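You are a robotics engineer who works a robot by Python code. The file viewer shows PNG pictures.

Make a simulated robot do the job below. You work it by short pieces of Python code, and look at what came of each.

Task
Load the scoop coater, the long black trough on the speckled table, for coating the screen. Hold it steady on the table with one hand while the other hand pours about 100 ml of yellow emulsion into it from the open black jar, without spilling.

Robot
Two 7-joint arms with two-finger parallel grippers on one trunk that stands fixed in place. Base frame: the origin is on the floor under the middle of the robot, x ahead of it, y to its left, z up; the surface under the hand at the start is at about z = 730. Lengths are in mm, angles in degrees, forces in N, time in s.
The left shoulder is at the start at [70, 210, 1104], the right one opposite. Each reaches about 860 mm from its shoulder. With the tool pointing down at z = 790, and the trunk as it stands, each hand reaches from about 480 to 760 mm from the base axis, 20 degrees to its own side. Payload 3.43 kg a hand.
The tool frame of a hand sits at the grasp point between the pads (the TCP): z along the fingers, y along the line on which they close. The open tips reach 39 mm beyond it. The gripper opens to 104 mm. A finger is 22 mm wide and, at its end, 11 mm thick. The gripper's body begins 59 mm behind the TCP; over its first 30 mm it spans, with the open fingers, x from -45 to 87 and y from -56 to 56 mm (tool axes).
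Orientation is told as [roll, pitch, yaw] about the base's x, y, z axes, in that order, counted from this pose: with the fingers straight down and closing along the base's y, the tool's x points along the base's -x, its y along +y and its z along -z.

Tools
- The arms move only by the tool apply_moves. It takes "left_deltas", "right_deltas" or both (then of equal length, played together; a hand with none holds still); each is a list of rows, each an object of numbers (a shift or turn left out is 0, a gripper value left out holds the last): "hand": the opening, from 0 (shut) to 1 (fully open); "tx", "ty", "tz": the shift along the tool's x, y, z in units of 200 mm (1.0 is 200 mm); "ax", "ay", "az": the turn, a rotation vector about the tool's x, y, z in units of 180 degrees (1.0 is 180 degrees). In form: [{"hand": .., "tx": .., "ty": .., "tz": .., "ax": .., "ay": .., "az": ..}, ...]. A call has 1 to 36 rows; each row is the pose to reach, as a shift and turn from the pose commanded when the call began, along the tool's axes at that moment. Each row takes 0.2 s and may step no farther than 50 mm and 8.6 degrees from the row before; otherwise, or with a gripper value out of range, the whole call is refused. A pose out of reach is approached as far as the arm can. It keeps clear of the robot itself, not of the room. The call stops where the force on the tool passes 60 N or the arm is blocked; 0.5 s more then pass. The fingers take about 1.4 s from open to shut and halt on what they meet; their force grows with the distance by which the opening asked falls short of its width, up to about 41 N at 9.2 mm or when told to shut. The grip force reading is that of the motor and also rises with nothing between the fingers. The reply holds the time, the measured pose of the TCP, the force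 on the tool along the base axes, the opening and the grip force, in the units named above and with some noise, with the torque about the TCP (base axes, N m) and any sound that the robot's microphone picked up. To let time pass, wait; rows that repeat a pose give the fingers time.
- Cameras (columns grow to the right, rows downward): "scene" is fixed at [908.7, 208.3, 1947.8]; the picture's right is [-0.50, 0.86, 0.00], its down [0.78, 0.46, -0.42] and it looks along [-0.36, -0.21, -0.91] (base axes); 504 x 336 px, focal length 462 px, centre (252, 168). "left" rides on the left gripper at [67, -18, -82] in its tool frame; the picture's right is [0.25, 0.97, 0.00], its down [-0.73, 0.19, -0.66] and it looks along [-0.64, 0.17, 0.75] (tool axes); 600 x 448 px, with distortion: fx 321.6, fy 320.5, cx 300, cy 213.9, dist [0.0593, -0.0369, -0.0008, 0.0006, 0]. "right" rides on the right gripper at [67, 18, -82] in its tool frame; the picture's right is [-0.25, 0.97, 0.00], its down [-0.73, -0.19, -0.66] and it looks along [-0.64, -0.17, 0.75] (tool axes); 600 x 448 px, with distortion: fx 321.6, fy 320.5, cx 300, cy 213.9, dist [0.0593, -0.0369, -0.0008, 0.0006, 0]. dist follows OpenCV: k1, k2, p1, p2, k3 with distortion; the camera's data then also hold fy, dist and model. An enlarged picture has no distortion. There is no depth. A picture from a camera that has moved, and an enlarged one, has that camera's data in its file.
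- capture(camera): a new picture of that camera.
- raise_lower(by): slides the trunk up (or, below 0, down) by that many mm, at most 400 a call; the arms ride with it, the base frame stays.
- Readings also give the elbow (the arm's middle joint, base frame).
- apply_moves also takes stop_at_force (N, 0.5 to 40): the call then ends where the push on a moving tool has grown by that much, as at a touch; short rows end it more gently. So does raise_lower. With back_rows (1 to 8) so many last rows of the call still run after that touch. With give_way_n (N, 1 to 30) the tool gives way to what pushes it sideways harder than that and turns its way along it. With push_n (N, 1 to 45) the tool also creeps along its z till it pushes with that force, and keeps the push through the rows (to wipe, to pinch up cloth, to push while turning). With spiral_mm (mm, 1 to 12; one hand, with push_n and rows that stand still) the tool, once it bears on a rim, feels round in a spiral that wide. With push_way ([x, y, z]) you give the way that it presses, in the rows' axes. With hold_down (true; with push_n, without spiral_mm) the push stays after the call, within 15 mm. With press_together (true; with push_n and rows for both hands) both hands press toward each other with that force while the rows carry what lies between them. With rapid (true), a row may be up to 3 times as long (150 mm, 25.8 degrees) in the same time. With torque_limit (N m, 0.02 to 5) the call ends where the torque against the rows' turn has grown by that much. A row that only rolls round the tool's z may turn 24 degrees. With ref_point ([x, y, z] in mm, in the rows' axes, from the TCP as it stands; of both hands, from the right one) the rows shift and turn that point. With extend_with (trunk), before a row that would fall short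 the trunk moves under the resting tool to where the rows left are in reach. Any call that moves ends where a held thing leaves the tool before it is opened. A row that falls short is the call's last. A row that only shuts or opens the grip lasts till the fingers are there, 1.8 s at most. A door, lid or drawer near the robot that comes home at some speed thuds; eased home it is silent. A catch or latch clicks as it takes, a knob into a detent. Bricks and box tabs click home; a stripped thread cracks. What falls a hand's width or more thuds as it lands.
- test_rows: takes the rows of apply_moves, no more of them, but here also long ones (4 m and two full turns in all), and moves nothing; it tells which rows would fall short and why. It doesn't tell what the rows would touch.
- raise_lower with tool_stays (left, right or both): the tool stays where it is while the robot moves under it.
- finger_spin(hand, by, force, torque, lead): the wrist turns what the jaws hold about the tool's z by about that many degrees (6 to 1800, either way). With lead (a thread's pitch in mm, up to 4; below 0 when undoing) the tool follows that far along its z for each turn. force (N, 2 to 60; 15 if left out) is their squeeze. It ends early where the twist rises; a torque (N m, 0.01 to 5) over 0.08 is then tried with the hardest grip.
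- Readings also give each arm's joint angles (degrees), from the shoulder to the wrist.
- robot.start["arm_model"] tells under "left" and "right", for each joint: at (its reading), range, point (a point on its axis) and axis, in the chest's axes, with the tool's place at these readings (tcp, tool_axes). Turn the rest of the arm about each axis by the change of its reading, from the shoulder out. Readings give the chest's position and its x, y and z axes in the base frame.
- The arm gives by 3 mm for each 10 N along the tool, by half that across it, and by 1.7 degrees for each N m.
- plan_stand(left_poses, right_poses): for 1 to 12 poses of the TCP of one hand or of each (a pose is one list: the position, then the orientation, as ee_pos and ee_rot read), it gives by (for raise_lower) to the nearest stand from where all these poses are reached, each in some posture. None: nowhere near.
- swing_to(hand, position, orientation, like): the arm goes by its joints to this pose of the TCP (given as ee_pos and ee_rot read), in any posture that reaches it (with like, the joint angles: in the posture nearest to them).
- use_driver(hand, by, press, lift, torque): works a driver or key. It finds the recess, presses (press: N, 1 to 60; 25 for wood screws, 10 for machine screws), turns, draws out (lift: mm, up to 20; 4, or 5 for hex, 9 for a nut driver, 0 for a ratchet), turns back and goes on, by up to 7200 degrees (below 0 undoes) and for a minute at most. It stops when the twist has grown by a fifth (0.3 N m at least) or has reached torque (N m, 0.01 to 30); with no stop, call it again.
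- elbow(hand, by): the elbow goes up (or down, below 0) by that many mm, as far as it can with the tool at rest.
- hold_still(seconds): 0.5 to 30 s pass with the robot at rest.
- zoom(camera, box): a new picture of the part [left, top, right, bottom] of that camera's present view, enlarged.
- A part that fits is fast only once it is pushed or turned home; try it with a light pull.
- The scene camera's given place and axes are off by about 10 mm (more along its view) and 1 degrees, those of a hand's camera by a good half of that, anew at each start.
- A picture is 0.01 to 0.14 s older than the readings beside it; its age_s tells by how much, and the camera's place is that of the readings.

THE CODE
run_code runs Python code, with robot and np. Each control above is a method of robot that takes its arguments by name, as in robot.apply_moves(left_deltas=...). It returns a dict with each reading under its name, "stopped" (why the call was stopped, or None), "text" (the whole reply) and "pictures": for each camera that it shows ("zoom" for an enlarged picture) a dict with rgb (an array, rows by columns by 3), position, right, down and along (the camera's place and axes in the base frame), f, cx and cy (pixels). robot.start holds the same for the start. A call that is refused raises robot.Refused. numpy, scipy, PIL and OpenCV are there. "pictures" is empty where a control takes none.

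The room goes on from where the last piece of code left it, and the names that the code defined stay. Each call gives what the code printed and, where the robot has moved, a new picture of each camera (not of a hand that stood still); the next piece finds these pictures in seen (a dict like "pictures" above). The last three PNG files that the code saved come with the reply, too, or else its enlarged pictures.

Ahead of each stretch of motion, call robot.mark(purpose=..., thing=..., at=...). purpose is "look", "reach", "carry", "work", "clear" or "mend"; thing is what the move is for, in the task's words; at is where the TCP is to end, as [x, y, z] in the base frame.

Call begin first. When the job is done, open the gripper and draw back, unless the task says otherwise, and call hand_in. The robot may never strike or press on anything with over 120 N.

Request:
begin()

```text
The code runs in /workdir/runs/start0.
time_s: 0.0
left_ee_pos: [408.6, 178.1, 1090.3]
left_ee_rot: [0.0, 0.1, 0.1]
left_contact_force: [0.8, -1.0, 0.4]
left_ft_torque: [0.0, 0.03, 0.0]
left_finger_gap: 104.0
left_grasp_force: 0.0
left_joint angles: [141.7, 32.9, -106.7, 115.8, -83.6, 43.7, 168.8]
left_elbow: [273.1, 379.5, 1344.5]
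right_ee_pos: [474.7, -196.4, 1066.8]
right_ee_rot: [0.0, -0.2, 0.0]
right_contact_force: [0.3, 0.0, -0.2]
right_ft_torque: [0.01, -0.02, -0.03]
right_finger_gap: 103.9
right_grasp_force: 0.0
right_joint angles: [136.2, 30.1, -113.9, 102.2, -83.7, 38.2, 155.8]
right_elbow: [301.3, -363.7, 1326.1]
trunk travel left (down, up): [-598.0, 342.0]
chest position: [4.1, -0.0, 1102.7]
chest axes: [[1.0, -0.0002, -0.0036], [0.0002, 1.0, 0.0], [0.0036, 0.0, 1.0]]
at 0 s; pictures: scene, right, left
```

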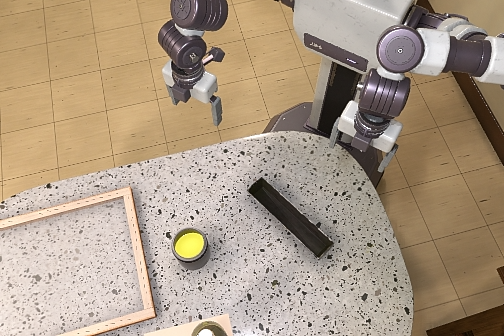

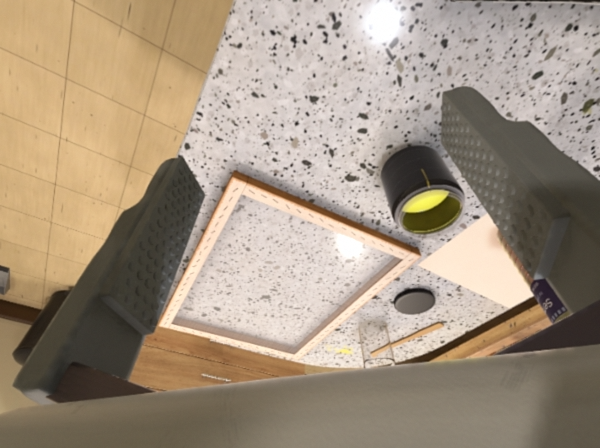

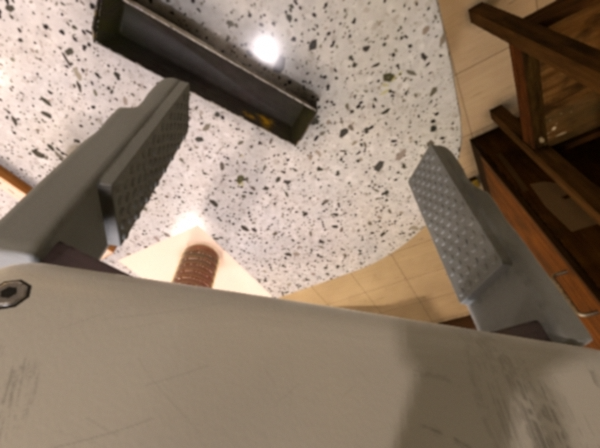

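```python
import numpy as np, cv2
from PIL import Image
print(robot.start.keys())
for k,p in robot.start['pictures'].items():
    print(k,{a:(b if a!='rgb' else b.shape) for a,b in p.items()})
print(robot.start['arm_model'])
Z={}
def zoom(cam,box,name):
    r=robot.zoom(camera=cam,box=box)
    p=r['pictures']['zoom']; Z[name]=p
    Image.fromarray(p['rgb']).save(name+'.png')
    print(name,{a:(b if a!='rgb' else b.shape) for a,b in p.items()})
    return p
zoom('scene',[235,165,345,270],'s_tr')
zoom('scene',[160,218,225,278],'s_jar')
zoom('right',[365,130,485,250],'r_jar')
```

```text
dict_keys(['stopped', 'text', 'time_s', 'left_ee_pos', 'left_ee_rot', 'left_contact_force', 'left_ft_torque', 'left_finger_gap', 'left_grasp_force', 'left_joint angles', 'left_elbow', 'right_ee_pos', 'right_ee_rot', 'right_contact_force', 'right_ft_torque', 'right_finger_gap', 'right_grasp_force', 'right_joint angles', 'right_elbow', 'trunk travel left (down, up)', 'chest position', 'chest axes', 'pictures', 'arm_model'])
scene {'position': array([ 908.7,  208.3, 1947.8]), 'right': array([-0.5037,  0.8639,  0.    ]), 'down': array([ 0.7846,  0.4575, -0.4184]), 'along': array([-0.3615, -0.2107, -0.9083]), 'f': 461.6, 'cx': 252.0, 'cy': 168.0, 'age_s': 0.095, 'rgb': (336, 504, 3)}
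right {'position': array([ 408.2, -176.6, 1146.8]), 'right': array([0.2533, 0.9674, 0.0017]), 'down': array([ 0.7286, -0.1919,  0.6575]), 'along': array([ 0.6364, -0.1653, -0.7535]), 'f': 321.6, 'cx': 300.0, 'cy': 213.9, 'fy': 320.5, 'dist': array([ 0.0593, -0.0369, -0.0008,  0.0006,  0.    ]), 'model': 'radial', 'age_s': 0.031, 'rgb': (448, 600, 3)}
left {'position': array([ 340.5,  160.2, 1174.7]), 'right': array([-2.532e-01,  9.674e-01,  1.000e-04]), 'down': array([0.7294, 0.1909, 0.6569]), 'along': array([ 0.6355,  0.1665, -0.7539]), 'f': 321.6, 'cx': 300.0, 'cy': 213.9, 'fy': 320.5, 'dist': array([ 0.0593, -0.0369, -0.0008,  0.0006,  0.    ]), 'model': 'radial', 'age_s': 0.05, 'rgb': (448, 600, 3)}
{'left': {'at': [141.66, 32.92, -106.73, 115.78, -83.63, 43.7, 168.83], 'range': [[-66.0, 170.0], [-23.0, 147.0], [-147.0, 147.0], [2.0, 144.0], [-84.0, 84.0], [-115.0, 115.0], [-172.0, 172.0]], 'point': [[66.0, 138.8, 0.5], [66.0, 209.5, 0.5], [121.3, 267.4, 70.8], [266.7, 378.1, 242.0], [347.9, 168.1, 245.5], [399.5, 178.2, 191.1], [399.9, 178.2, 136.1]], 'axis': [[0.0, -1.0, 0.0], [-0.7865, 0.0, 0.6175], [-0.5184, -0.5434, -0.6603], [0.6566, 0.2417, -0.7144], [-0.705, -0.1398, -0.6953], [-0.1934, 0.9811, -0.0011], [-0.0062, -0.0001, 1.0]], 'slides': [False, False, False, False, False, False, False], 'tcp': [400.8, 178.2, -8.4], 'tool_axes': [[-1.0, 0.0003, -0.0062], [0.0003, 1.0, 0.0001], [0.0062, 0.0001, -1.0]]}, 'right': {'at': [136.22, 30.05, -113.94, 102.19, -83.69, 38.18, 155.84], 'range': [[-66.0, 170.0], [-23.0, 147.0], [-147.0, 147.0], [2.0, 144.0], [-84.0, 84.0], [-115.0, 115.0], [-172.0, 172.0]], 'point': [[66.0, -138.8, 0.5], [66.0, -209.5, 0.5], [129.6, -262.9, 67.3], [296.4, -363.4, 224.7], [422.8, -177.0, 225.4], [466.0, -196.1, 166.2], [466.4, -196.1, 111.2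]], 'axis': [[0.0, -1.0, 0.0], [0.7245, 0.0, -0.6893], [0.5966, -0.5008, 0.6271], [-0.5221, 0.3512, 0.7772], [0.7119, -0.3224, 0.6239], [0.4095, 0.9123, 0.0042], [0.0083, 0.0009, -1.0]], 'slides': [False, False, False, False, False, False, False], 'tcp': [467.6, -196.0, -33.3], 'tool_axes': [[-1.0, 0.0003, -0.0083], [0.0003, 1.0, 0.0009], [0.0083, 0.0009, -1.0]]}}
s_tr {'position': array([ 908.7,  208.3, 1947.8]), 'right': array([-0.5037,  0.8639,  0.    ]), 'down': array([ 0.7846,  0.4575, -0.4184]), 'along': array([-0.3615, -0.2107, -0.9083]), 'f': 1477.0, 'cx': 130.4, 'cy': 9.6, 'age_s': 0.095, 'rgb': (336, 504, 3)}
s_jar {'position': array([ 908.7,  208.3, 1947.8]), 'right': array([-0.5037,  0.8639,  0.    ]), 'down': array([ 0.7846,  0.4575, -0.4184]), 'along': array([-0.3615, -0.2107, -0.9083]), 'f': 2584.8, 'cx': 585.2, 'cy': -280.0, 'age_s': 0.095, 'rgb': (336, 504, 3)}
r_jar {'position': array([ 408.2, -176.6, 1146.8]), 'right': array([0.2533, 0.9674, 0.0017]), 'down': array([ 0.7286, -0.1919,  0.6575]), 'along': array([ 0.6364, -0.1653, -0.7535]), 'f': 1200.6, 'cx': -160.4, 'cy': 311.9, 'age_s': 0.031, 'rgb': (447, 600, 3)}
at 0 s; pictures: s_tr.png, s_jar.png, r_jar.png
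```

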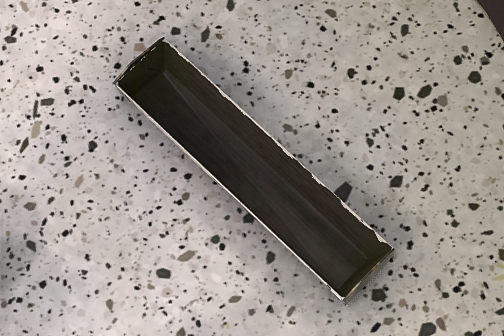

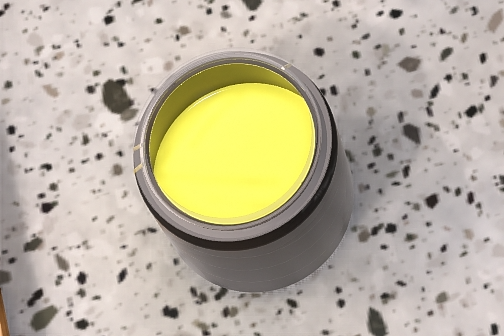

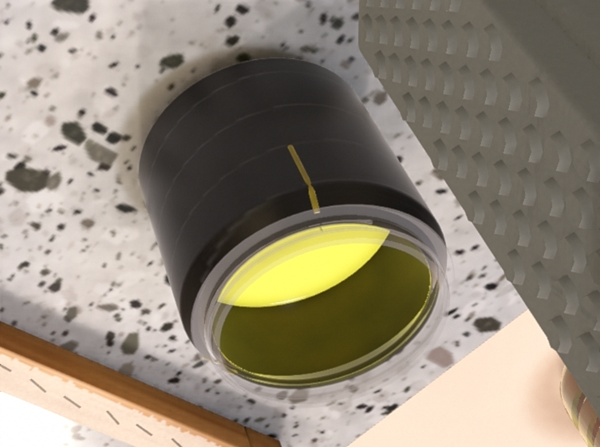

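```python
zoom('left',[80,0,330,160],'l_tr')
zoom('left',[230,60,330,150],'l_tr2')
zoom('left',[80,0,190,80],'l_tr3')
```

```text
l_tr {'position': array([ 340.5,  160.2, 1174.7]), 'right': array([-2.532e-01,  9.674e-01,  1.000e-04]), 'down': array([0.7294, 0.1909, 0.6569]), 'along': array([ 0.6355,  0.1665, -0.7539]), 'f': 784.9, 'cx': 526.9, 'cy': 544.5, 'age_s': 0.05, 'rgb': (447, 600, 3)}
l_tr2 {'position': array([ 340.5,  160.2, 1174.7]), 'right': array([-2.532e-01,  9.674e-01,  1.000e-04]), 'down': array([0.7294, 0.1909, 0.6569]), 'along': array([ 0.6355,  0.1665, -0.7539]), 'f': 1618.7, 'cx': 400.1, 'cy': 767.5, 'age_s': 0.05, 'rgb': (447, 600, 3)}
l_tr3 {'position': array([ 340.5,  160.2, 1174.7]), 'right': array([-2.532e-01,  9.674e-01,  1.000e-04]), 'down': array([0.7294, 0.1909, 0.6569]), 'along': array([ 0.6355,  0.1665, -0.7539]), 'f': 1795.0, 'cx': 1201.3, 'cy': 1175.3, 'age_s': 0.05, 'rgb': (447, 600, 3)}
at 0 s; pictures: l_tr.png, l_tr2.png, l_tr3.png
```

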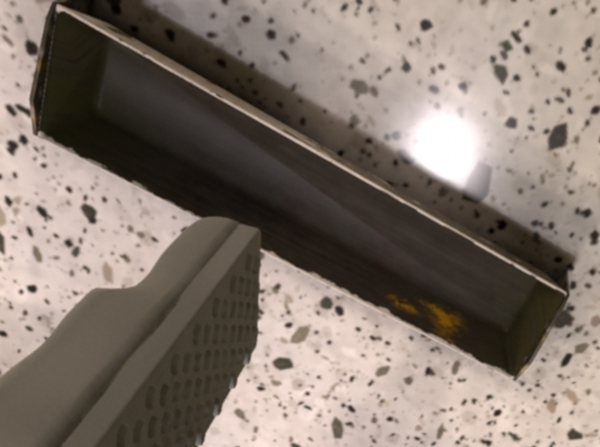

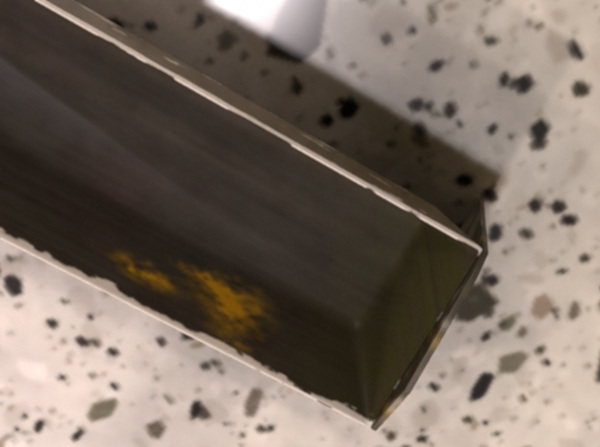

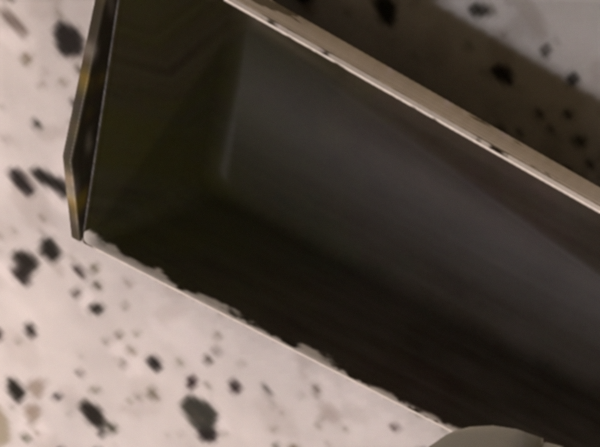

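```python
zoom('scene',[238,170,298,215],'s_tr1')
zoom('scene',[290,220,350,265],'s_tr2')
zoom('scene',[130,150,400,336],'s_all')
```

```text
s_tr1 {'position': array([ 908.7,  208.3, 1947.8]), 'right': array([-0.5037,  0.8639,  0.    ]), 'down': array([ 0.7846,  0.4575, -0.4184]), 'along': array([-0.3615, -0.2107, -0.9083]), 'f': 3446.4, 'cx': 132.5, 'cy': -14.9, 'age_s': 0.095, 'rgb': (336, 504, 3)}
s_tr2 {'position': array([ 908.7,  208.3, 1947.8]), 'right': array([-0.5037,  0.8639,  0.    ]), 'down': array([ 0.7846,  0.4575, -0.4184]), 'along': array([-0.3615, -0.2107, -0.9083]), 'f': 3446.4, 'cx': -255.7, 'cy': -388.3, 'age_s': 0.095, 'rgb': (336, 504, 3)}
s_all {'position': array([ 908.7,  208.3, 1947.8]), 'right': array([-0.5037,  0.8639,  0.    ]), 'down': array([ 0.7846,  0.4575, -0.4184]), 'along': array([-0.3615, -0.2107, -0.9083]), 'f': 833.8, 'cx': 228.5, 'cy': 32.5, 'age_s': 0.095, 'rgb': (336, 504, 3)}
at 0 s; pictures: s_tr1.png, s_tr2.png, s_all.png
```

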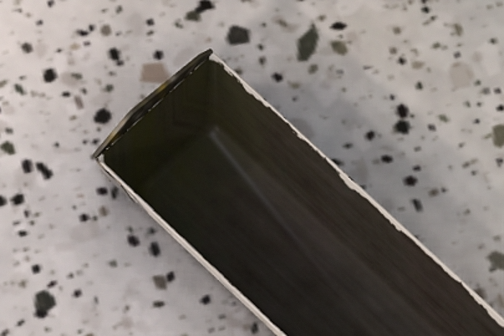

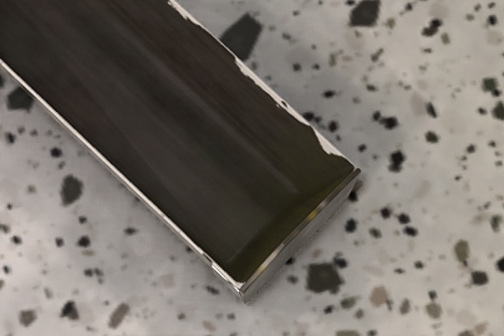

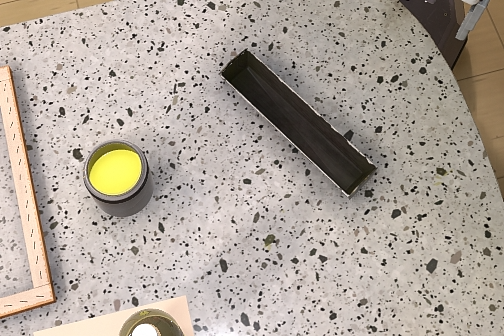

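```python
from scipy.spatial.transform import Rotation as Rot
from scipy.optimize import least_squares
def ray(p,u,v):
    if 'dist' in p:
        K=np.array([[p['f'],0,p['cx']],[0,p['fy'],p['cy']],[0,0,1]])
        x,y=cv2.undistortPoints(np.array([[[u,v]]],float),K,np.array(p['dist']))[0,0]
    else:
        x,y=(u-p['cx'])/p['f'],(v-p['cy'])/p.get('fy',p['f'])
    d=np.array(p['along'])+x*np.array(p['right'])+y*np.array(p['down'])
    return np.array(p['position'],float),d/np.linalg.norm(d)
def proj(p,X):
    X=np.atleast_2d(X)-np.array(p['position'])
    c=np.stack([X@p['right'],X@p['down'],X@p['along']],1)
    x,y=c[:,0]/c[:,2],c[:,1]/c[:,2]
    if 'dist' in p:
        k1,k2,p1,p2,k3=p['dist']; r2=x*x+y*y; s=1+k1*r2+k2*r2*r2+k3*r2**3
        x,y=x*s+2*p1*x*y+p2*(r2+2*x*x), y*s+p1*(r2+2*y*y)+2*p2*x*y
    return np.stack([p['cx']+p['f']*x,p['cy']+p.get('fy',p['f'])*y],1)
def onz(p,u,v,z):
    o,d=ray(p,u,v); return o+d*(z-o[2])/d[2]
def tri(*obs):
    A=np.zeros((3,3));b=np.zeros(3);R=[]
    for p,u,v in obs:
        o,d=ray(p,u,v);M=np.eye(3)-np.outer(d,d);A+=M;b+=M@o;R.append((o,M))
    X=np.linalg.solve(A,b)
    return X,[round(float(np.linalg.norm(M@(X-o))),1) for o,M in R]
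np.set_printoptions(precision=1,suppress=True)
print(tri((Z['s_tr1'],211,53),(Z['l_tr'],56,7)))
print(tri((Z['s_tr1'],97,158),(Z['l_tr3'],84,238)))
print(tri((Z['s_tr2'],358,171),(Z['l_tr2'],484,251)))
print(tri((Z['s_tr2'],241,291),(Z['l_tr2'],375,426)))
for z in (730,770,780):
    print(z,onz(Z['l_tr'],56,7,z),onz(Z['l_tr3'],84,238,z),onz(Z['l_tr2'],484,251,z),onz(Z['l_tr2'],375,426,z))
    print(z,onz(Z['s_tr1'],211,53,z),onz(Z['s_tr1'],97,158,z),onz(Z['s_tr2'],358,171,z),onz(Z['s_tr2'],241,291,z))
print(tri((Z['s_jar'],232,140),(Z['r_jar'],323,305)))
```

```text
(array([441.8, -30. , 752.1]), [0.9, 0.9])
(array([500. , -45.8, 750.7]), [0.9, 0.9])
(array([511.8, 229.1, 751. ]), [0.5, 0.5])
(array([571.1, 213.1, 750.8]), [0.0, 0.0])
730 [446.9 -41.  730. ] [507.6 -56.8 730. ] [520.3 232.1 730. ] [582.4 215.6 730. ]
730 [433.7 -33.5 730. ] [493.3 -49.4 730. ] [504.7 230.  730. ] [565.2 213.2 730. ]
770 [437.3 -22.9 770. ] [492.6 -37.3 770. ] [504.2 225.6 770. ] [560.7 210.6 770. ]
770 [449.3 -25.6 770. ] [507.  -40.9 770. ] [518.  229.3 770. ] [576.5 213.  770. ]
780 [434.9 -18.4 780. ] [488.8 -32.4 780. ] [500.1 224.  780. ] [555.2 209.4 780. ]
780 [453.2 -23.6 780. ] [510.4 -38.8 780. ] [521.3 229.1 780. ] [579.3 213.  780. ]
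(array([718.7, -82.5, 827.6]), [1.2, 1.2])
at 0 s; pictures: none, as the robot has not moved
```

```python
def ortho(p,z,x0,x1,y0,y1,res=1.0):
    xs=np.arange(x1,x0,-res); ys=np.arange(y1,y0,-res)
    XX,YY=np.meshgrid(xs,ys,indexing='ij')
    uv=proj(p,np.stack([XX.ravel(),YY.ravel(),np.full(XX.size,z)],1)).reshape(XX.shape+(2,)).astype(np.float32)
    return cv2.remap(p['rgb'],uv[...,0],uv[...,1],cv2.INTER_CUBIC)
def qzoom(cam,box):
    return robot.zoom(camera=cam,box=box)['pictures']['zoom']
S0=robot.start['pictures']
def mosaic(cam,boxes,z,ext,res):
    out=None
    for p in boxes:
        o=ortho(p,z,*ext,res)
        m=ortho(dict(p,rgb=np.full_like(p['rgb'],255)),z,*ext,res)[...,0]>254
        m=cv2.erode(m.astype(np.uint8),np.ones((5,5)))>0
        if out is None: out=np.zeros_like(o)
        out[m]=o[m]
    return out
SC=[qzoom('scene',[x,y,x+126,y+84]) for x in (60,170,280) for y in (120,186,252)]
LC=[qzoom('left',[x,y,x+200,y+150]) for x in (0,150,300) for y in (0,140)]
RC=[qzoom('right',[x,y,x+200,y+150]) for x in (150,280,400) for y in (0,140)]
ext=(330,900,-350,400)
a=mosaic('scene',SC,730,ext,1);b=mosaic('left',LC,730,ext,1);c=mosaic('right',RC,730,ext,1)
Image.fromarray(a).save('a.png');Image.fromarray(b).save('b.png');Image.fromarray(c).save('c.png')
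```

```text
at 0 s; pictures: a.png, b.png, c.png
```

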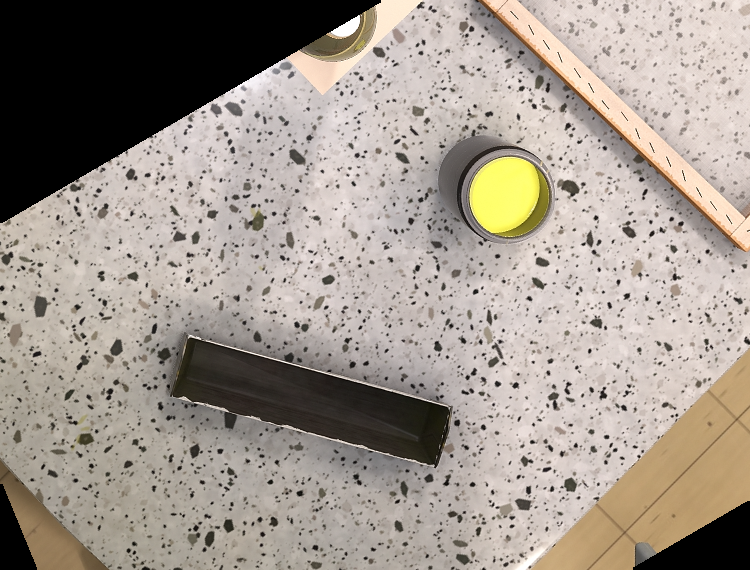

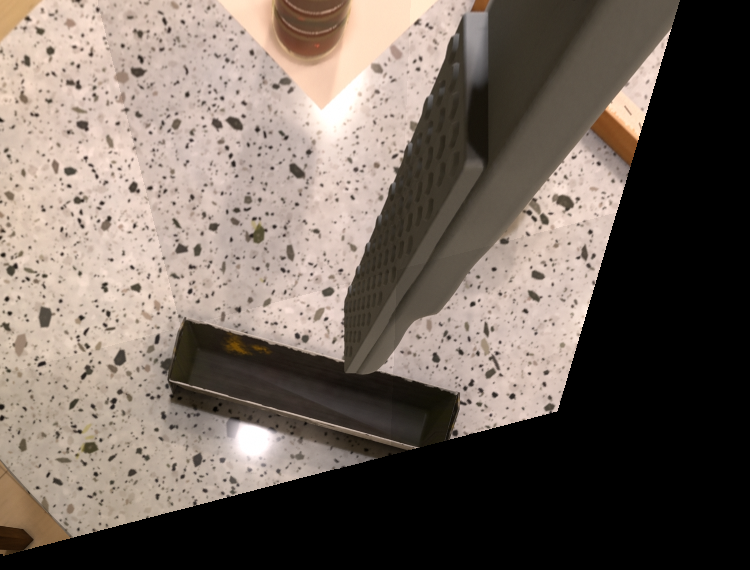

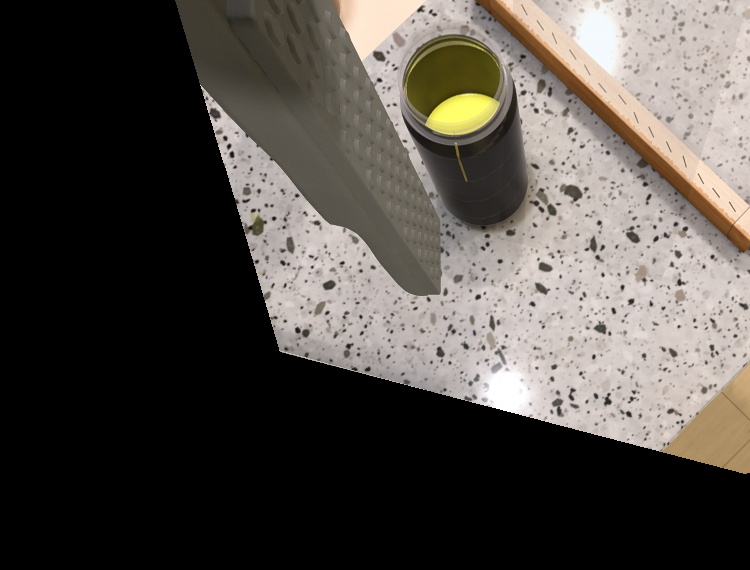

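```python
def match(a,b,init=(0,0),srch=25,h=18,step=20,thr=0.8):
    ga=cv2.cvtColor(a,cv2.COLOR_RGB2GRAY).astype(np.float32);gb=cv2.cvtColor(b,cv2.COLOR_RGB2GRAY).astype(np.float32)
    ga=cv2.GaussianBlur(ga,(0,0),1.0);gb=cv2.GaussianBlur(gb,(0,0),1.0)
    out=[]
    H,W=ga.shape
    for i in range(h+srch,H-h-srch,step):
        for j in range(h+srch,W-h-srch,step):
            t=ga[i-h:i+h+1,j-h:j+h+1]
            tc=a[i-h:i+h+1,j-h:j+h+1].astype(float)
            if (t<75).mean()>0.12 or t.std()<8 or (tc[...,0]-tc[...,2]>35).mean()>0.05: continue
            s=gb[i-h-srch:i+h+srch+1,j-h-srch:j+h+srch+1]
            r=cv2.matchTemplate(s,t,cv2.TM_CCOEFF_NORMED)
            _,mx,_,(x,y)=cv2.minMaxLoc(r)
            if mx<thr or x in(0,2*srch) or y in (0,2*srch): continue
            dx=0.5*(r[y,x-1]-r[y,x+1])/(r[y,x-1]-2*r[y,x]+r[y,x+1]);dy=0.5*(r[y-1,x]-r[y+1,x])/(r[y-1,x]-2*r[y,x]+r[y+1,x])
            out.append((i,j,i+y+dy-srch,j+x+dx-srch,mx))
    return np.array(out)
def toW(i,j,ext,z,res=1): return np.stack([ext[1]-i*res,ext[3]-j*res,np.full(len(i),float(z))],1)
M={}
for n,(p,q) in {'sl':(a,b),'sr':(a,c),'lr':(b,c)}.items():
    m=match(p,q); M[n]=(toW(m[:,0],m[:,1],ext,730),toW(m[:,2],m[:,3],ext,730))
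    d=M[n][1]-M[n][0]; print(n,len(m),np.median(d,0),d.std(0))
cam={'s':'scene','l':'left','r':'right'}
def corr(p,e):
    # e: shift (cam axes), rotvec deg (cam axes)
    R=np.stack([p['right'],p['down'],p['along']],1)
    R2=R@Rot.from_rotvec(np.radians(e[3:6])).as_matrix()
    return dict(p,position=np.array(p['position'])+R@e[:3],right=R2[:,0],down=R2[:,1],along=R2[:,2])
def remap_pts(p,e,X,z):
    R=np.stack([p['right'],p['down'],p['along']],1)
    q=corr(p,e);R2=np.stack([q['right'],q['down'],q['along']],1)
    d=(X-p['position'])@R@R2.T
    return q['position']+d*((z-q['position'][2])/d[:,2])[:,None]
def res(x):
    E={'s':x[:6],'l':x[6:12],'r':x[12:18]};z=x[18];r=[]
    for n,(A,B) in M.items():
        r.append(((remap_pts(S0[cam[n[0]]],E[n[0]],A,z)-remap_pts(S0[cam[n[1]]],E[n[1]],B,z))[:,:2]/0.7).ravel())
    r.append(x[:6]/np.array([6,6,10,.6,.6,.6]));r.append(x[6:12]/np.array([3.5,3.5,5,.35,.35,.35]));r.append(x[12:18]/np.array([3.5,3.5,5,.35,.35,.35]));r.append([(z-730)/8])
    return np.concatenate(r)
sol=least_squares(res,np.r_[np.zeros(18),730],loss='soft_l1')
np.set_printoptions(precision=2,suppress=True)
print(sol.x,np.median(np.abs(sol.fun)));print(np.sqrt(np.diag(np.linalg.inv(sol.jac.T@sol.jac))))
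E={'scene':sol.x[:6],'left':sol.x[6:12],'right':sol.x[12:18]}
C=lambda n:corr(Z[n],E[cam[n[0]]])
print(tri((C('s_tr1'),211,53),(C('l_tr'),56,7)))
print(tri((C('s_tr1'),97,158),(C('l_tr3'),84,238)))
print(tri((C('s_tr2'),358,171),(C('l_tr2'),484,251)))
print(tri((C('s_tr2'),241,291),(C('l_tr2'),375,426)))
print(tri((C('s_jar'),232,140),(C('r_jar'),323,305)))
```

```text
sl 300 [-11.6  -1.5   0. ] [7.6 6.6 0. ]
sr 198 [-5.3 -3.4  0. ] [4.8 4.4 0. ]
lr 68 [ 6.3 -5.1  0. ] [8.8 9.  0. ]
[  -1.18 -168.61  956.92    0.     -0.01   -0.01 -246.79    2.34   38.89
   -0.     -0.      0.    106.01   -4.36   -3.56    0.      0.      0.
 1145.56] 0.004493539582069519
[5.86 8.46 5.49 0.6  0.6  0.59 6.87 4.13 7.91 0.35 0.35 0.35 8.08 3.96
 6.73 0.35 0.35 0.35 6.24]
(array([ 429.71,  -72.18, 1145.66]), [0.0, 0.0])
(array([ 429.88,  -72.23, 1145.66]), [0.0, 0.0])
(array([ 429.91,  -71.42, 1145.66]), [0.0, 0.0])
(array([ 430.08,  -71.47, 1145.66]), [0.0, 0.0])
(array([ 430.51,  -72.35, 1145.86]), [0.0, 0.0])
at 0 s; pictures: none, as the robot has not moved
```

```python
def filt(A,B,t=1.2):
    H,inl=cv2.findHomography(A[:,:2],B[:,:2],cv2.RANSAC,t); inl=inl.ravel()>0
    return A[inl],B[inl]
for n in M:
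    M[n]=filt(*M[n]); d=M[n][1]-M[n][0]; print(n,len(d),np.median(d,0),d.std(0))
sol=least_squares(res,np.r_[np.zeros(18),730])
print(sol.x,np.median(np.abs(sol.fun)));print(np.sqrt(np.diag(np.linalg.inv(sol.jac.T@sol.jac))))
E={'scene':sol.x[:6],'left':sol.x[6:12],'right':sol.x[12:18]}
print(tri((C('s_tr1'),211,53),(C('l_tr'),56,7)))
print(tri((C('s_tr1'),97,158),(C('l_tr3'),84,238)))
print(tri((C('s_tr2'),358,171),(C('l_tr2'),484,251)))
print(tri((C('s_tr2'),241,291),(C('l_tr2'),375,426)))
print(tri((C('s_jar'),232,140),(C('r_jar'),323,305)))
```

```text
sl 241 [-11.78  -1.45   0.  ] [1.93 2.91 0.  ]
sr 176 [-5.32 -3.4   0.  ] [0.56 1.39 0.  ]
lr 46 [ 6.89 -5.8   0.  ] [1.01 3.1  0.  ]
[ 10.65   4.51   4.27   0.56  -0.6    0.15  -2.33   4.27  -3.57   0.16
  -0.38  -0.18  -2.38  -2.69   2.49  -0.1   -0.28  -0.02 728.36] 0.0821057755497025
[3.19 3.22 7.48 0.07 0.11 0.19 2.67 2.4  2.99 0.04 0.14 0.16 2.73 2.42
 3.01 0.05 0.15 0.16 4.28]
(array([440.92, -33.84, 764.48]), [0.1, 0.1])
(array([498.4 , -49.47, 763.13]), [0.1, 0.1])
(array([510.15, 222.09, 762.87]), [0.1, 0.1])
(array([568.64, 206.27, 762.4 ]), [0.3, 0.3])
(array([713.  , -88.15, 828.83]), [0.8, 0.8])
at 0 s; pictures: none, as the robot has not moved
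```

```python
def up(p,s):
    q=dict(p);q['rgb']=cv2.resize(p['rgb'],None,fx=s,fy=s,interpolation=cv2.INTER_CUBIC)
    q['f']=p['f']*s;q['cx']=(p['cx']+.5)*s-.5;q['cy']=(p['cy']+.5)*s-.5
    if 'fy' in p:q['fy']=p['fy']*s
    return q
def gam(im,g=0.6): return (255*(im/255.)**g).astype(np.uint8)
Image.fromarray(gam(up(Z['s_jar'],2)['rgb'],0.8)).save('a.png')
Image.fromarray(gam(up(Z['r_jar'],2)['rgb'],0.7)).save('b.png')
Image.fromarray(gam(up(Z['l_tr'],2)['rgb'],0.5)).save('c.png')
```

```text
at 0 s; pictures: a.png, b.png, c.png
```

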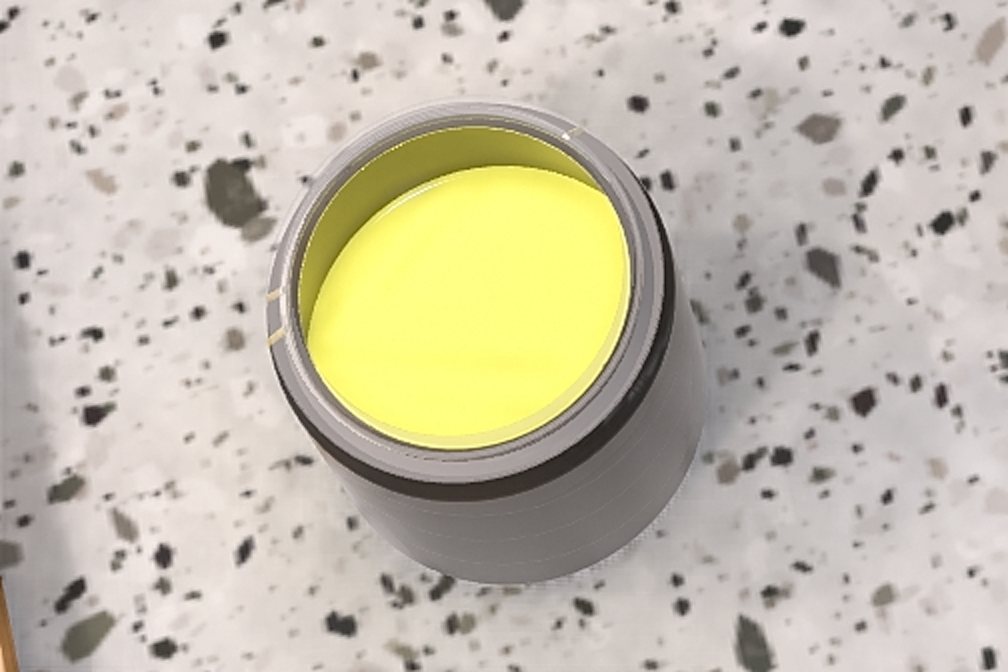

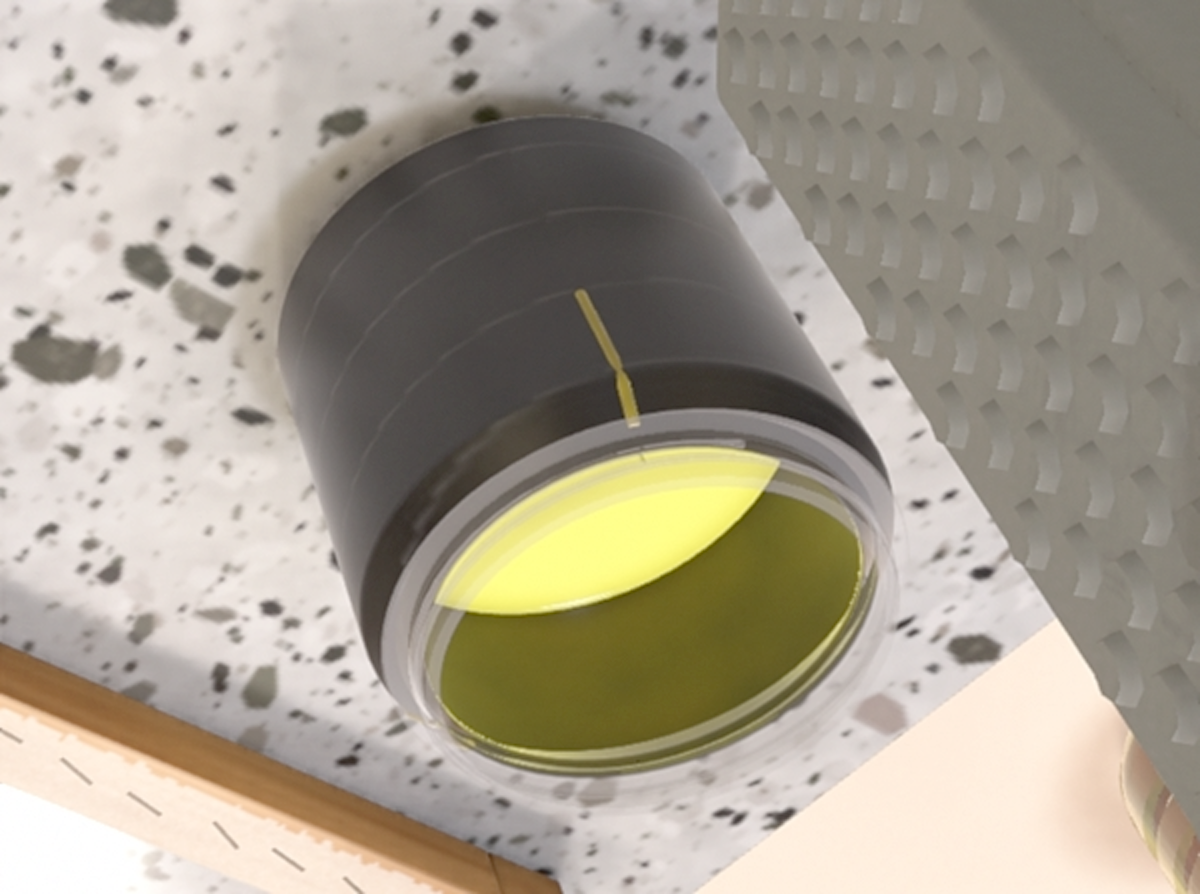

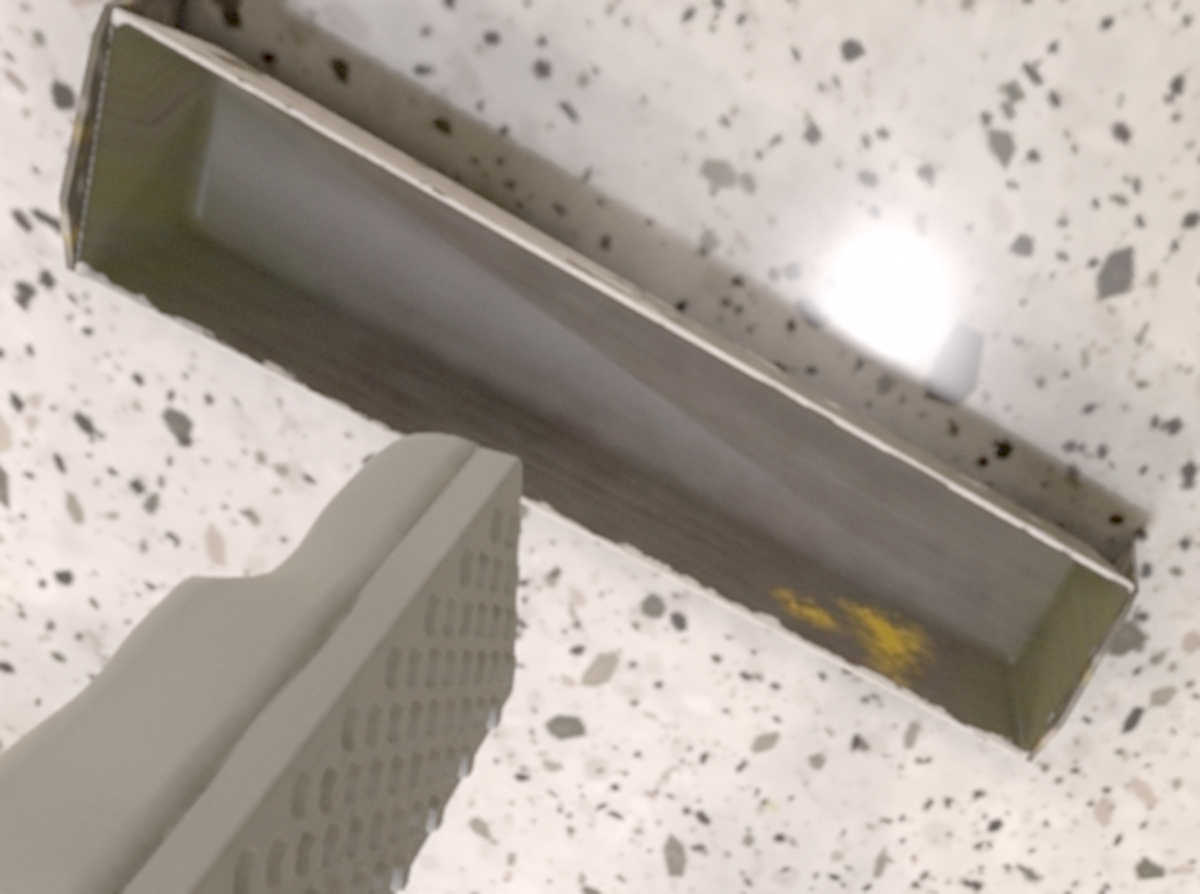

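```python
ps=up(C('s_jar'),2);pr=up(C('r_jar'),2)
pts={
'base':([(400,555),(440,574),(500,584),(560,577),(620,547),(670,500),(700,440)],[(280,340),(300,260),(350,197),(420,150),(500,121),(560,115),(620,123),(680,155)]),
'cyl':([(330,455),(400,492),(460,500),(530,485),(600,437),(650,370),(674,290)],[(362,600),(380,535),(430,470),(500,420),(600,376),(700,361),(780,375),(850,420)]),
'band':([(330,434),(400,475),(460,483),(530,465),(600,418),(650,340),(665,270)],[(383,650),(400,575),(450,512),(530,455),(630,418),(720,408),(800,422),(870,470)]),
'liq':([(310,340),(330,275),(380,210),(440,177),(500,166),(560,174),(598,190)],[(440,603),(500,614),(570,608),(650,582),(720,540),(765,492),(778,463)]),
'inner':([(302,290),(340,185),(400,143),(480,127),(550,145),(610,200)],[(442,690),(480,735),(560,752),(650,740),(750,695),(830,630),(860,570)]),
'outertop':([(330,165),(400,113),(480,100),(550,116)],[(440,760),(560,812),(700,790),(800,730),(880,640),(903,560)])}
names=list(pts)
def rj(x):
    r=[]
    for i,n in enumerate(names):
        z,R=x[2+2*i:4+2*i]
        for p,P in zip((ps,pr),pts[n]):
            for u,v in P: r.append(np.linalg.norm(onz(p,u,v,z)[:2]-x[:2])-R)
    return np.array(r)
s=least_squares(rj,[713,-88,730,45,810,45,820,43,790,43,825,36,830,40])
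print(s.x[:2],s.fun.std())
for i,n in enumerate(names):print(n,s.x[2+2*i:4+2*i])
def circ(c,z,R,n=100):
    t=np.linspace(0,2*np.pi,n);return np.stack([c[0]+R*np.cos(t),c[1]+R*np.sin(t),np.full(n,z)],1)
def draw(im,p,X,col=(255,0,0)):
    cv2.polylines(im,[np.round(proj(p,X)*16).astype(np.int32)],False,col,1,cv2.LINE_AA,4)
for p,f in((ps,'a'),(pr,'b')):
    im=p['rgb'].copy()
    for i,n in enumerate(names): draw(im,p,circ(s.x[:2],*s.x[2+2*i:4+2*i]))
    Image.fromarray(im).save(f+'.png')
pl=up(C('l_tr'),2)
print('floor corner far right',tri((C('s_tr1'),215,130),(pl,215,60)))
for z in (731,733):
  print([onz(pl,u,v,z) for u,v in((195,222),(1012,665),(1070,565),(215,90))], onz(C('s_tr1'),215,128,z))
print(onz(pl,1133,540,729),onz(pl,180,25,729))
p=zoom('right',[385,175,475,245],'r_j2')
```

```text
[713.97 -88.58] 0.6140027294616709
base [735.88  45.48]
cyl [817.25  45.11]
band [827.68  43.77]
liq [779.24  42.48]
inner [823.15  37.67]
outertop [834.1   40.94]
floor corner far right (array([453.32, -25.71, 728.68]), [1.6, 1.6])
[array([490.77, -34.54, 731.  ]), array([555.96, 197.09, 731.  ]), array([521.02, 206.19, 731.  ]), array([458.91, -26.99, 731.  ])] [454.15 -24.08 731.  ]
[array([490.1 , -33.68, 733.  ]), array([555.01, 196.92, 733.  ]), array([520.22, 205.97, 733.  ]), array([458.39, -26.17, 733.  ])] [454.9  -23.68 733.  ]
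[509.92 222.25 729.  ] [447.49 -34.8  729.  ]
r_j2 {'position': array([ 408.2, -176.6, 1146.8]), 'right': array([0.25, 0.97, 0.  ]), 'down': array([ 0.73, -0.19,  0.66]), 'along': array([ 0.64, -0.17, -0.75]), 'f': 2056.4, 'cx': -521.8, 'cy': 248.0, 'age_s': 0.031, 'rgb': (447, 600, 3)}
at 0 s; pictures: a.png, b.png, r_j2.png
```

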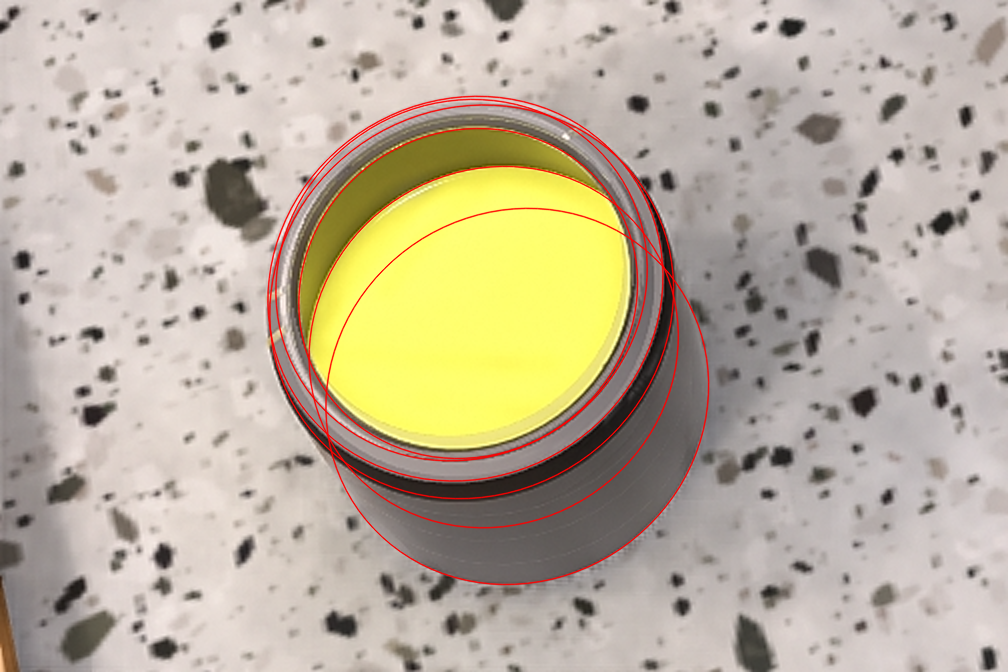

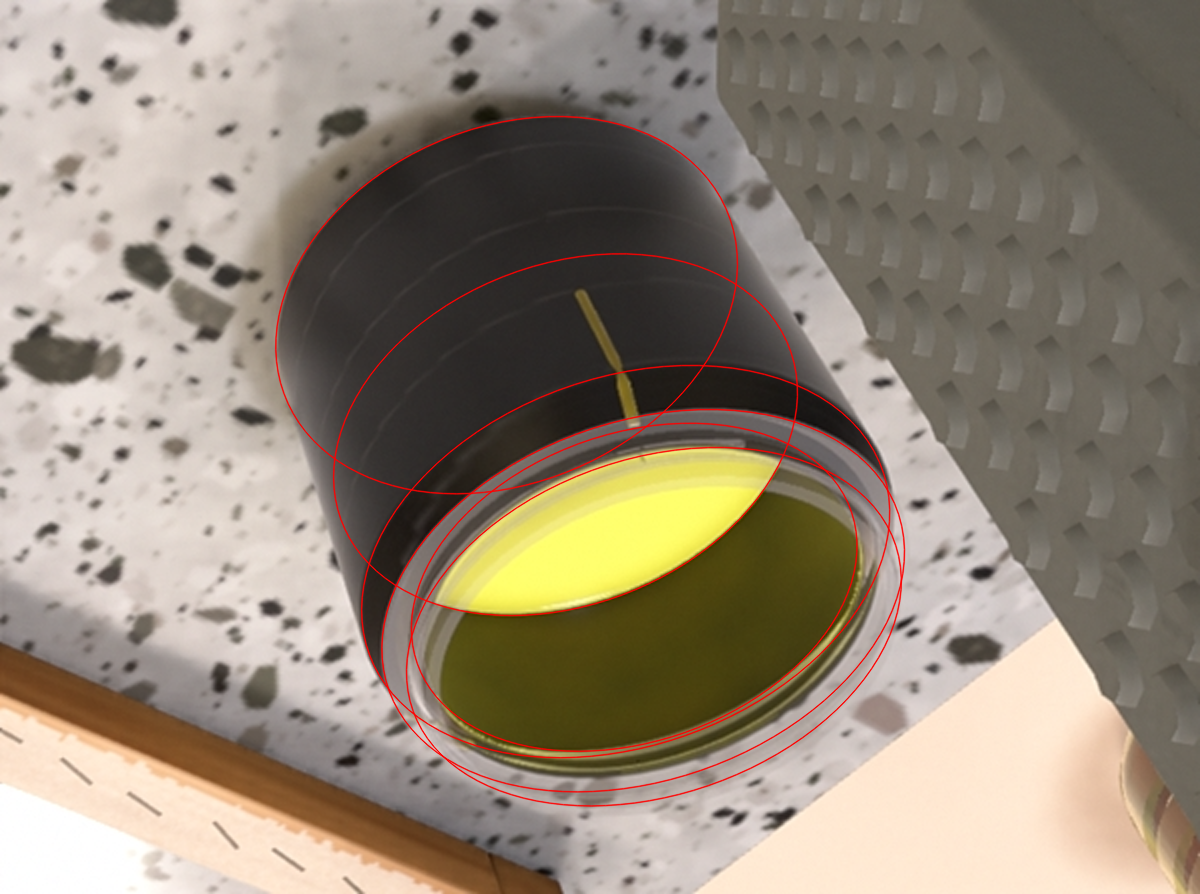

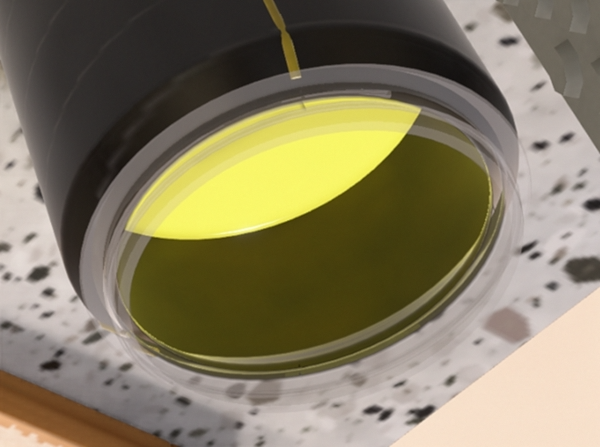

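```python
AM=robot.start['arm_model']
R0=np.diag([-1.,1,-1])
def rpy2R(r): return Rot.from_euler('xyz',r,degrees=True).as_matrix()@R0
def R2rpy(R): return Rot.from_matrix(R@R0.T).as_euler('xyz',degrees=True)
CH=np.array(robot.start['chest position']);CA=np.array(robot.start['chest axes']).T
def fk(h,q,dz=0):
    m=AM[h];R=np.eye(3);t=np.zeros(3);P=[]
    for i in range(7):
        a=np.array(m['axis'][i]);p=np.array(m['point'][i]);P.append(R@p+t)
        Ri=Rot.from_rotvec(a/np.linalg.norm(a)*np.radians(q[i]-m['at'][i])).as_matrix()
        t=t+R@(p-Ri@p);R=R@Ri
    o=CH+[0,0,dz]
    return o+CA@(R@np.array(m['tcp'])+t),CA@R@np.array(m['tool_axes']).T,np.array([o+CA@p for p in P])
print(fk('right',AM['right']['at'])[:2])
def ik(h,pos,R,q0,dz=0,w=0.02):
    rg=np.array(AM[h]['range'])
    def r(q):
        p,Rr,_=fk(h,q,dz)
        return np.r_[p-pos,200*Rot.from_matrix(Rr@R.T).as_rotvec(),w*(q-q0)]
    s=least_squares(r,np.clip(q0,rg[:,0]+1,rg[:,1]-1),bounds=(rg[:,0],rg[:,1]))
    return s.x,np.linalg.norm(s.fun[:6])
def toolR(az,pitch,camup=True):
    a,p=np.radians([az,pitch]);f=np.array([np.cos(a),np.sin(a),0]);U=np.array([0,0,1.])
    z=f*np.cos(p)-U*np.sin(p);x=(f*np.sin(p)+U*np.cos(p))*(1 if camup else -1)
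    return np.stack([x,np.cross(z,x),z],1)
JC=np.array([714,-88.6]);TA=np.array([469.7,-41.7,0]);TB=np.array([539.4,214.2,0]);u=(TB-TA)/np.linalg.norm(TB-TA);AZ=np.degrees(np.arctan2(u[1],u[0]));print(u,AZ)
np.set_printoptions(precision=1,suppress=True)
mid=np.array(AM['right']['range']).mean(1)
for cu,ph in((True,20),(False,35)):
  for q0 in (np.array([40,30,0,70,0,0,0.]),np.array([100,50,-80,90,-40,30,0 if cu else 100.])):
    print(cu,q0)
    q=q0
    for pos,az,pi in (([630,-150,830],35,ph),([706,-94,790],35,ph),([560,-90,830],60,ph),([470,-60,830],AZ,ph+35),([470,-50,830],AZ,ph+55),([470,-50,830],AZ,ph+72)):
        q,e=ik('right',np.array(pos),toolR(az,pi,cu),q);print(q,round(e,1),fk('right',q)[2][3])
for pi in (50,60,90):
    q,e=ik('left',TB-35*u+[0,0,772],toolR(AZ+180,pi,False),np.array(AM['left']['at']));print(q,e,fk('left',q)[2][3])
```

```text
(array([ 471.54, -196.09, 1067.72]), array([[-1.,  0.,  0.],
       [ 0.,  1.,  0.],
       [-0.,  0., -1.]]))
[0.26 0.96 0.  ] 74.76382831328633
True [40. 30.  0. 70.  0.  0.  0.]
[  38.2   45.9  -49.7  102.4  -17.9  -19.4 -118.8] 0.0 [ 248.4 -448.7  908. ]
[  45.    30.6  -54.2   79.6  -15.5  -13.7 -126.3] 0.0 [ 307.5 -368.9  890.2]
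[  42.6   47.9  -55.4  104.3  -27.2    0.1 -121.7] 0.0 [ 256.3 -456.5  925.9]
[ 68.8  39.8 -68.8 116.4 -68.2  -9.3 -96.3] 0.0 [ 345.3 -415.  1007.8]
[ 82.3  25.4 -79.6 109.  -84.   -6.4 -82.9] 0.0 [ 401.3 -334.9 1063.4]
[ 95.7  12.8 -98.4  99.8 -84.    4.7 -78.1] 0.0 [ 421.7 -259.2 1133.4]
True [100  50 -80  90 -40  30   0]
[  71.2   51.3 -103.2  102.7    9.2  -18.5 -102.2] 0.0 [ 299.8 -468.3 1017.5]
[  68.8   34.8 -101.7   79.9    8.7  -12.5  -99.4] 0.0 [ 355.2 -388.1  985.5]
[  73.7   51.4 -106.1  105.1    4.     2.1 -109. ] 0.0 [ 302.3 -468.8 1026.3]
[  98.6   39.  -114.8  118.3  -34.7   -3.9  -89.8] 0.0 [ 361.8 -412.  1134. ]
[ 106.2   22.4 -116.9  112.2  -50.9    2.8  -75.9] 0.0 [ 399.1 -319.9 1184.1]
[ 109.1    8.7 -119.6  103.   -62.1   13.3  -72.5] 0.0 [ 410.4 -237.3 1205. ]
False [40. 30.  0. 70.  0.  0.  0.]
[ 36.8  31.7 -22.2  99.2 -59.7 -34.1  64.9] 0.0 [ 276.9 -386.3  872.7]
[ 44.2  20.9 -31.1  75.9 -44.9 -31.5  48.4] 0.0 [ 323.6 -321.8  879.1]
[ 40.   35.3 -30.4 103.3 -65.4 -15.3  61.1] 0.0 [ 282.  -402.1  890.8]
[ 76.7  29.8 -72.6 111.6 -84.   -8.5  93.5] 0.0 [ 386.1 -360.8 1037.6]
[ 94.4  14.5 -96.4 101.  -84.    3.2 101.7] 0.0 [ 420.6 -269.3 1126.7]
[ 102.8   -0.9 -113.2   88.9  -84.    17.   100.5] 0.0 [ 418.6 -176.3 1169.7]
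False [100.  50. -80.  90. -40.  30. 100.]
[ 75.3  49.5 -93.3 102.7 -20.9 -21.1  89.4] 0.0 [ 315.1 -459.8 1037. ]
[ 73.2  33.2 -94.   79.6 -17.9 -14.9  86.4] 0.0 [ 369.8 -378.7 1010.4]
[ 76.7  49.4 -95.7 106.9 -22.1  -4.5  77.5] 0.0 [ 316.3 -459.8 1041.6]
[  97.5   30.3 -104.9  114.1  -57.5   -1.5   98.3] 0.0 [ 389.8 -363.4 1137.1]
[ 102.5   12.9 -109.   102.9  -71.6    8.3  104.6] 0.0 [ 416.4 -261.1 1169.6]
[ 103.8   -1.3 -114.9   89.3  -82.2   18.1  101.1] 0.0 [ 417.3 -174.2 1175.2]
[  98.3   36.4 -136.3   81.5  -21.7   44.3   45.6] 0.02033755757826894 [ 368.6  403.1 1124.5]
[ 102.1   33.8 -137.    86.1  -28.6   35.2   46.5] 0.019524733816443568 [ 374.8  389.5 1145.7]
[ 108.    19.7 -138.8   94.5  -46.6   13.9   57.5] 0.01760955901573061 [ 401.6  310.2 1186.6]
at 0 s; pictures: none, as the robot has not moved
```

```python
zoom('scene',[140,15,250,135],'s_rh');zoom('scene',[315,70,425,185],'s_lh');p=zoom('left',[300,100,600,400],'l_f')
```

```text
s_rh {'position': array([ 908.7,  208.3, 1947.8]), 'right': array([-0.5,  0.9,  0. ]), 'down': array([ 0.8,  0.5, -0.4]), 'along': array([-0.4, -0.2, -0.9]), 'f': 1292.4, 'cx': 411.6, 'cy': 428.4, 'age_s': 0.095, 'rgb': (336, 504, 3)}
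s_lh {'position': array([ 908.7,  208.3, 1947.8]), 'right': array([-0.5,  0.9,  0. ]), 'down': array([ 0.8,  0.5, -0.4]), 'along': array([-0.4, -0.2, -0.9]), 'f': 1348.6, 'cx': -92.8, 'cy': 286.3, 'age_s': 0.095, 'rgb': (336, 504, 3)}
l_f {'position': array([ 340.5,  160.2, 1174.7]), 'right': array([-0.3,  1. ,  0. ]), 'down': array([0.7, 0.2, 0.7]), 'along': array([ 0.6,  0.2, -0.8]), 'f': 483.0, 'cx': 125.6, 'cy': 170.2, 'age_s': 0.05, 'rgb': (447, 600, 3)}
at 0 s; pictures: s_rh.png, s_lh.png, l_f.png
```

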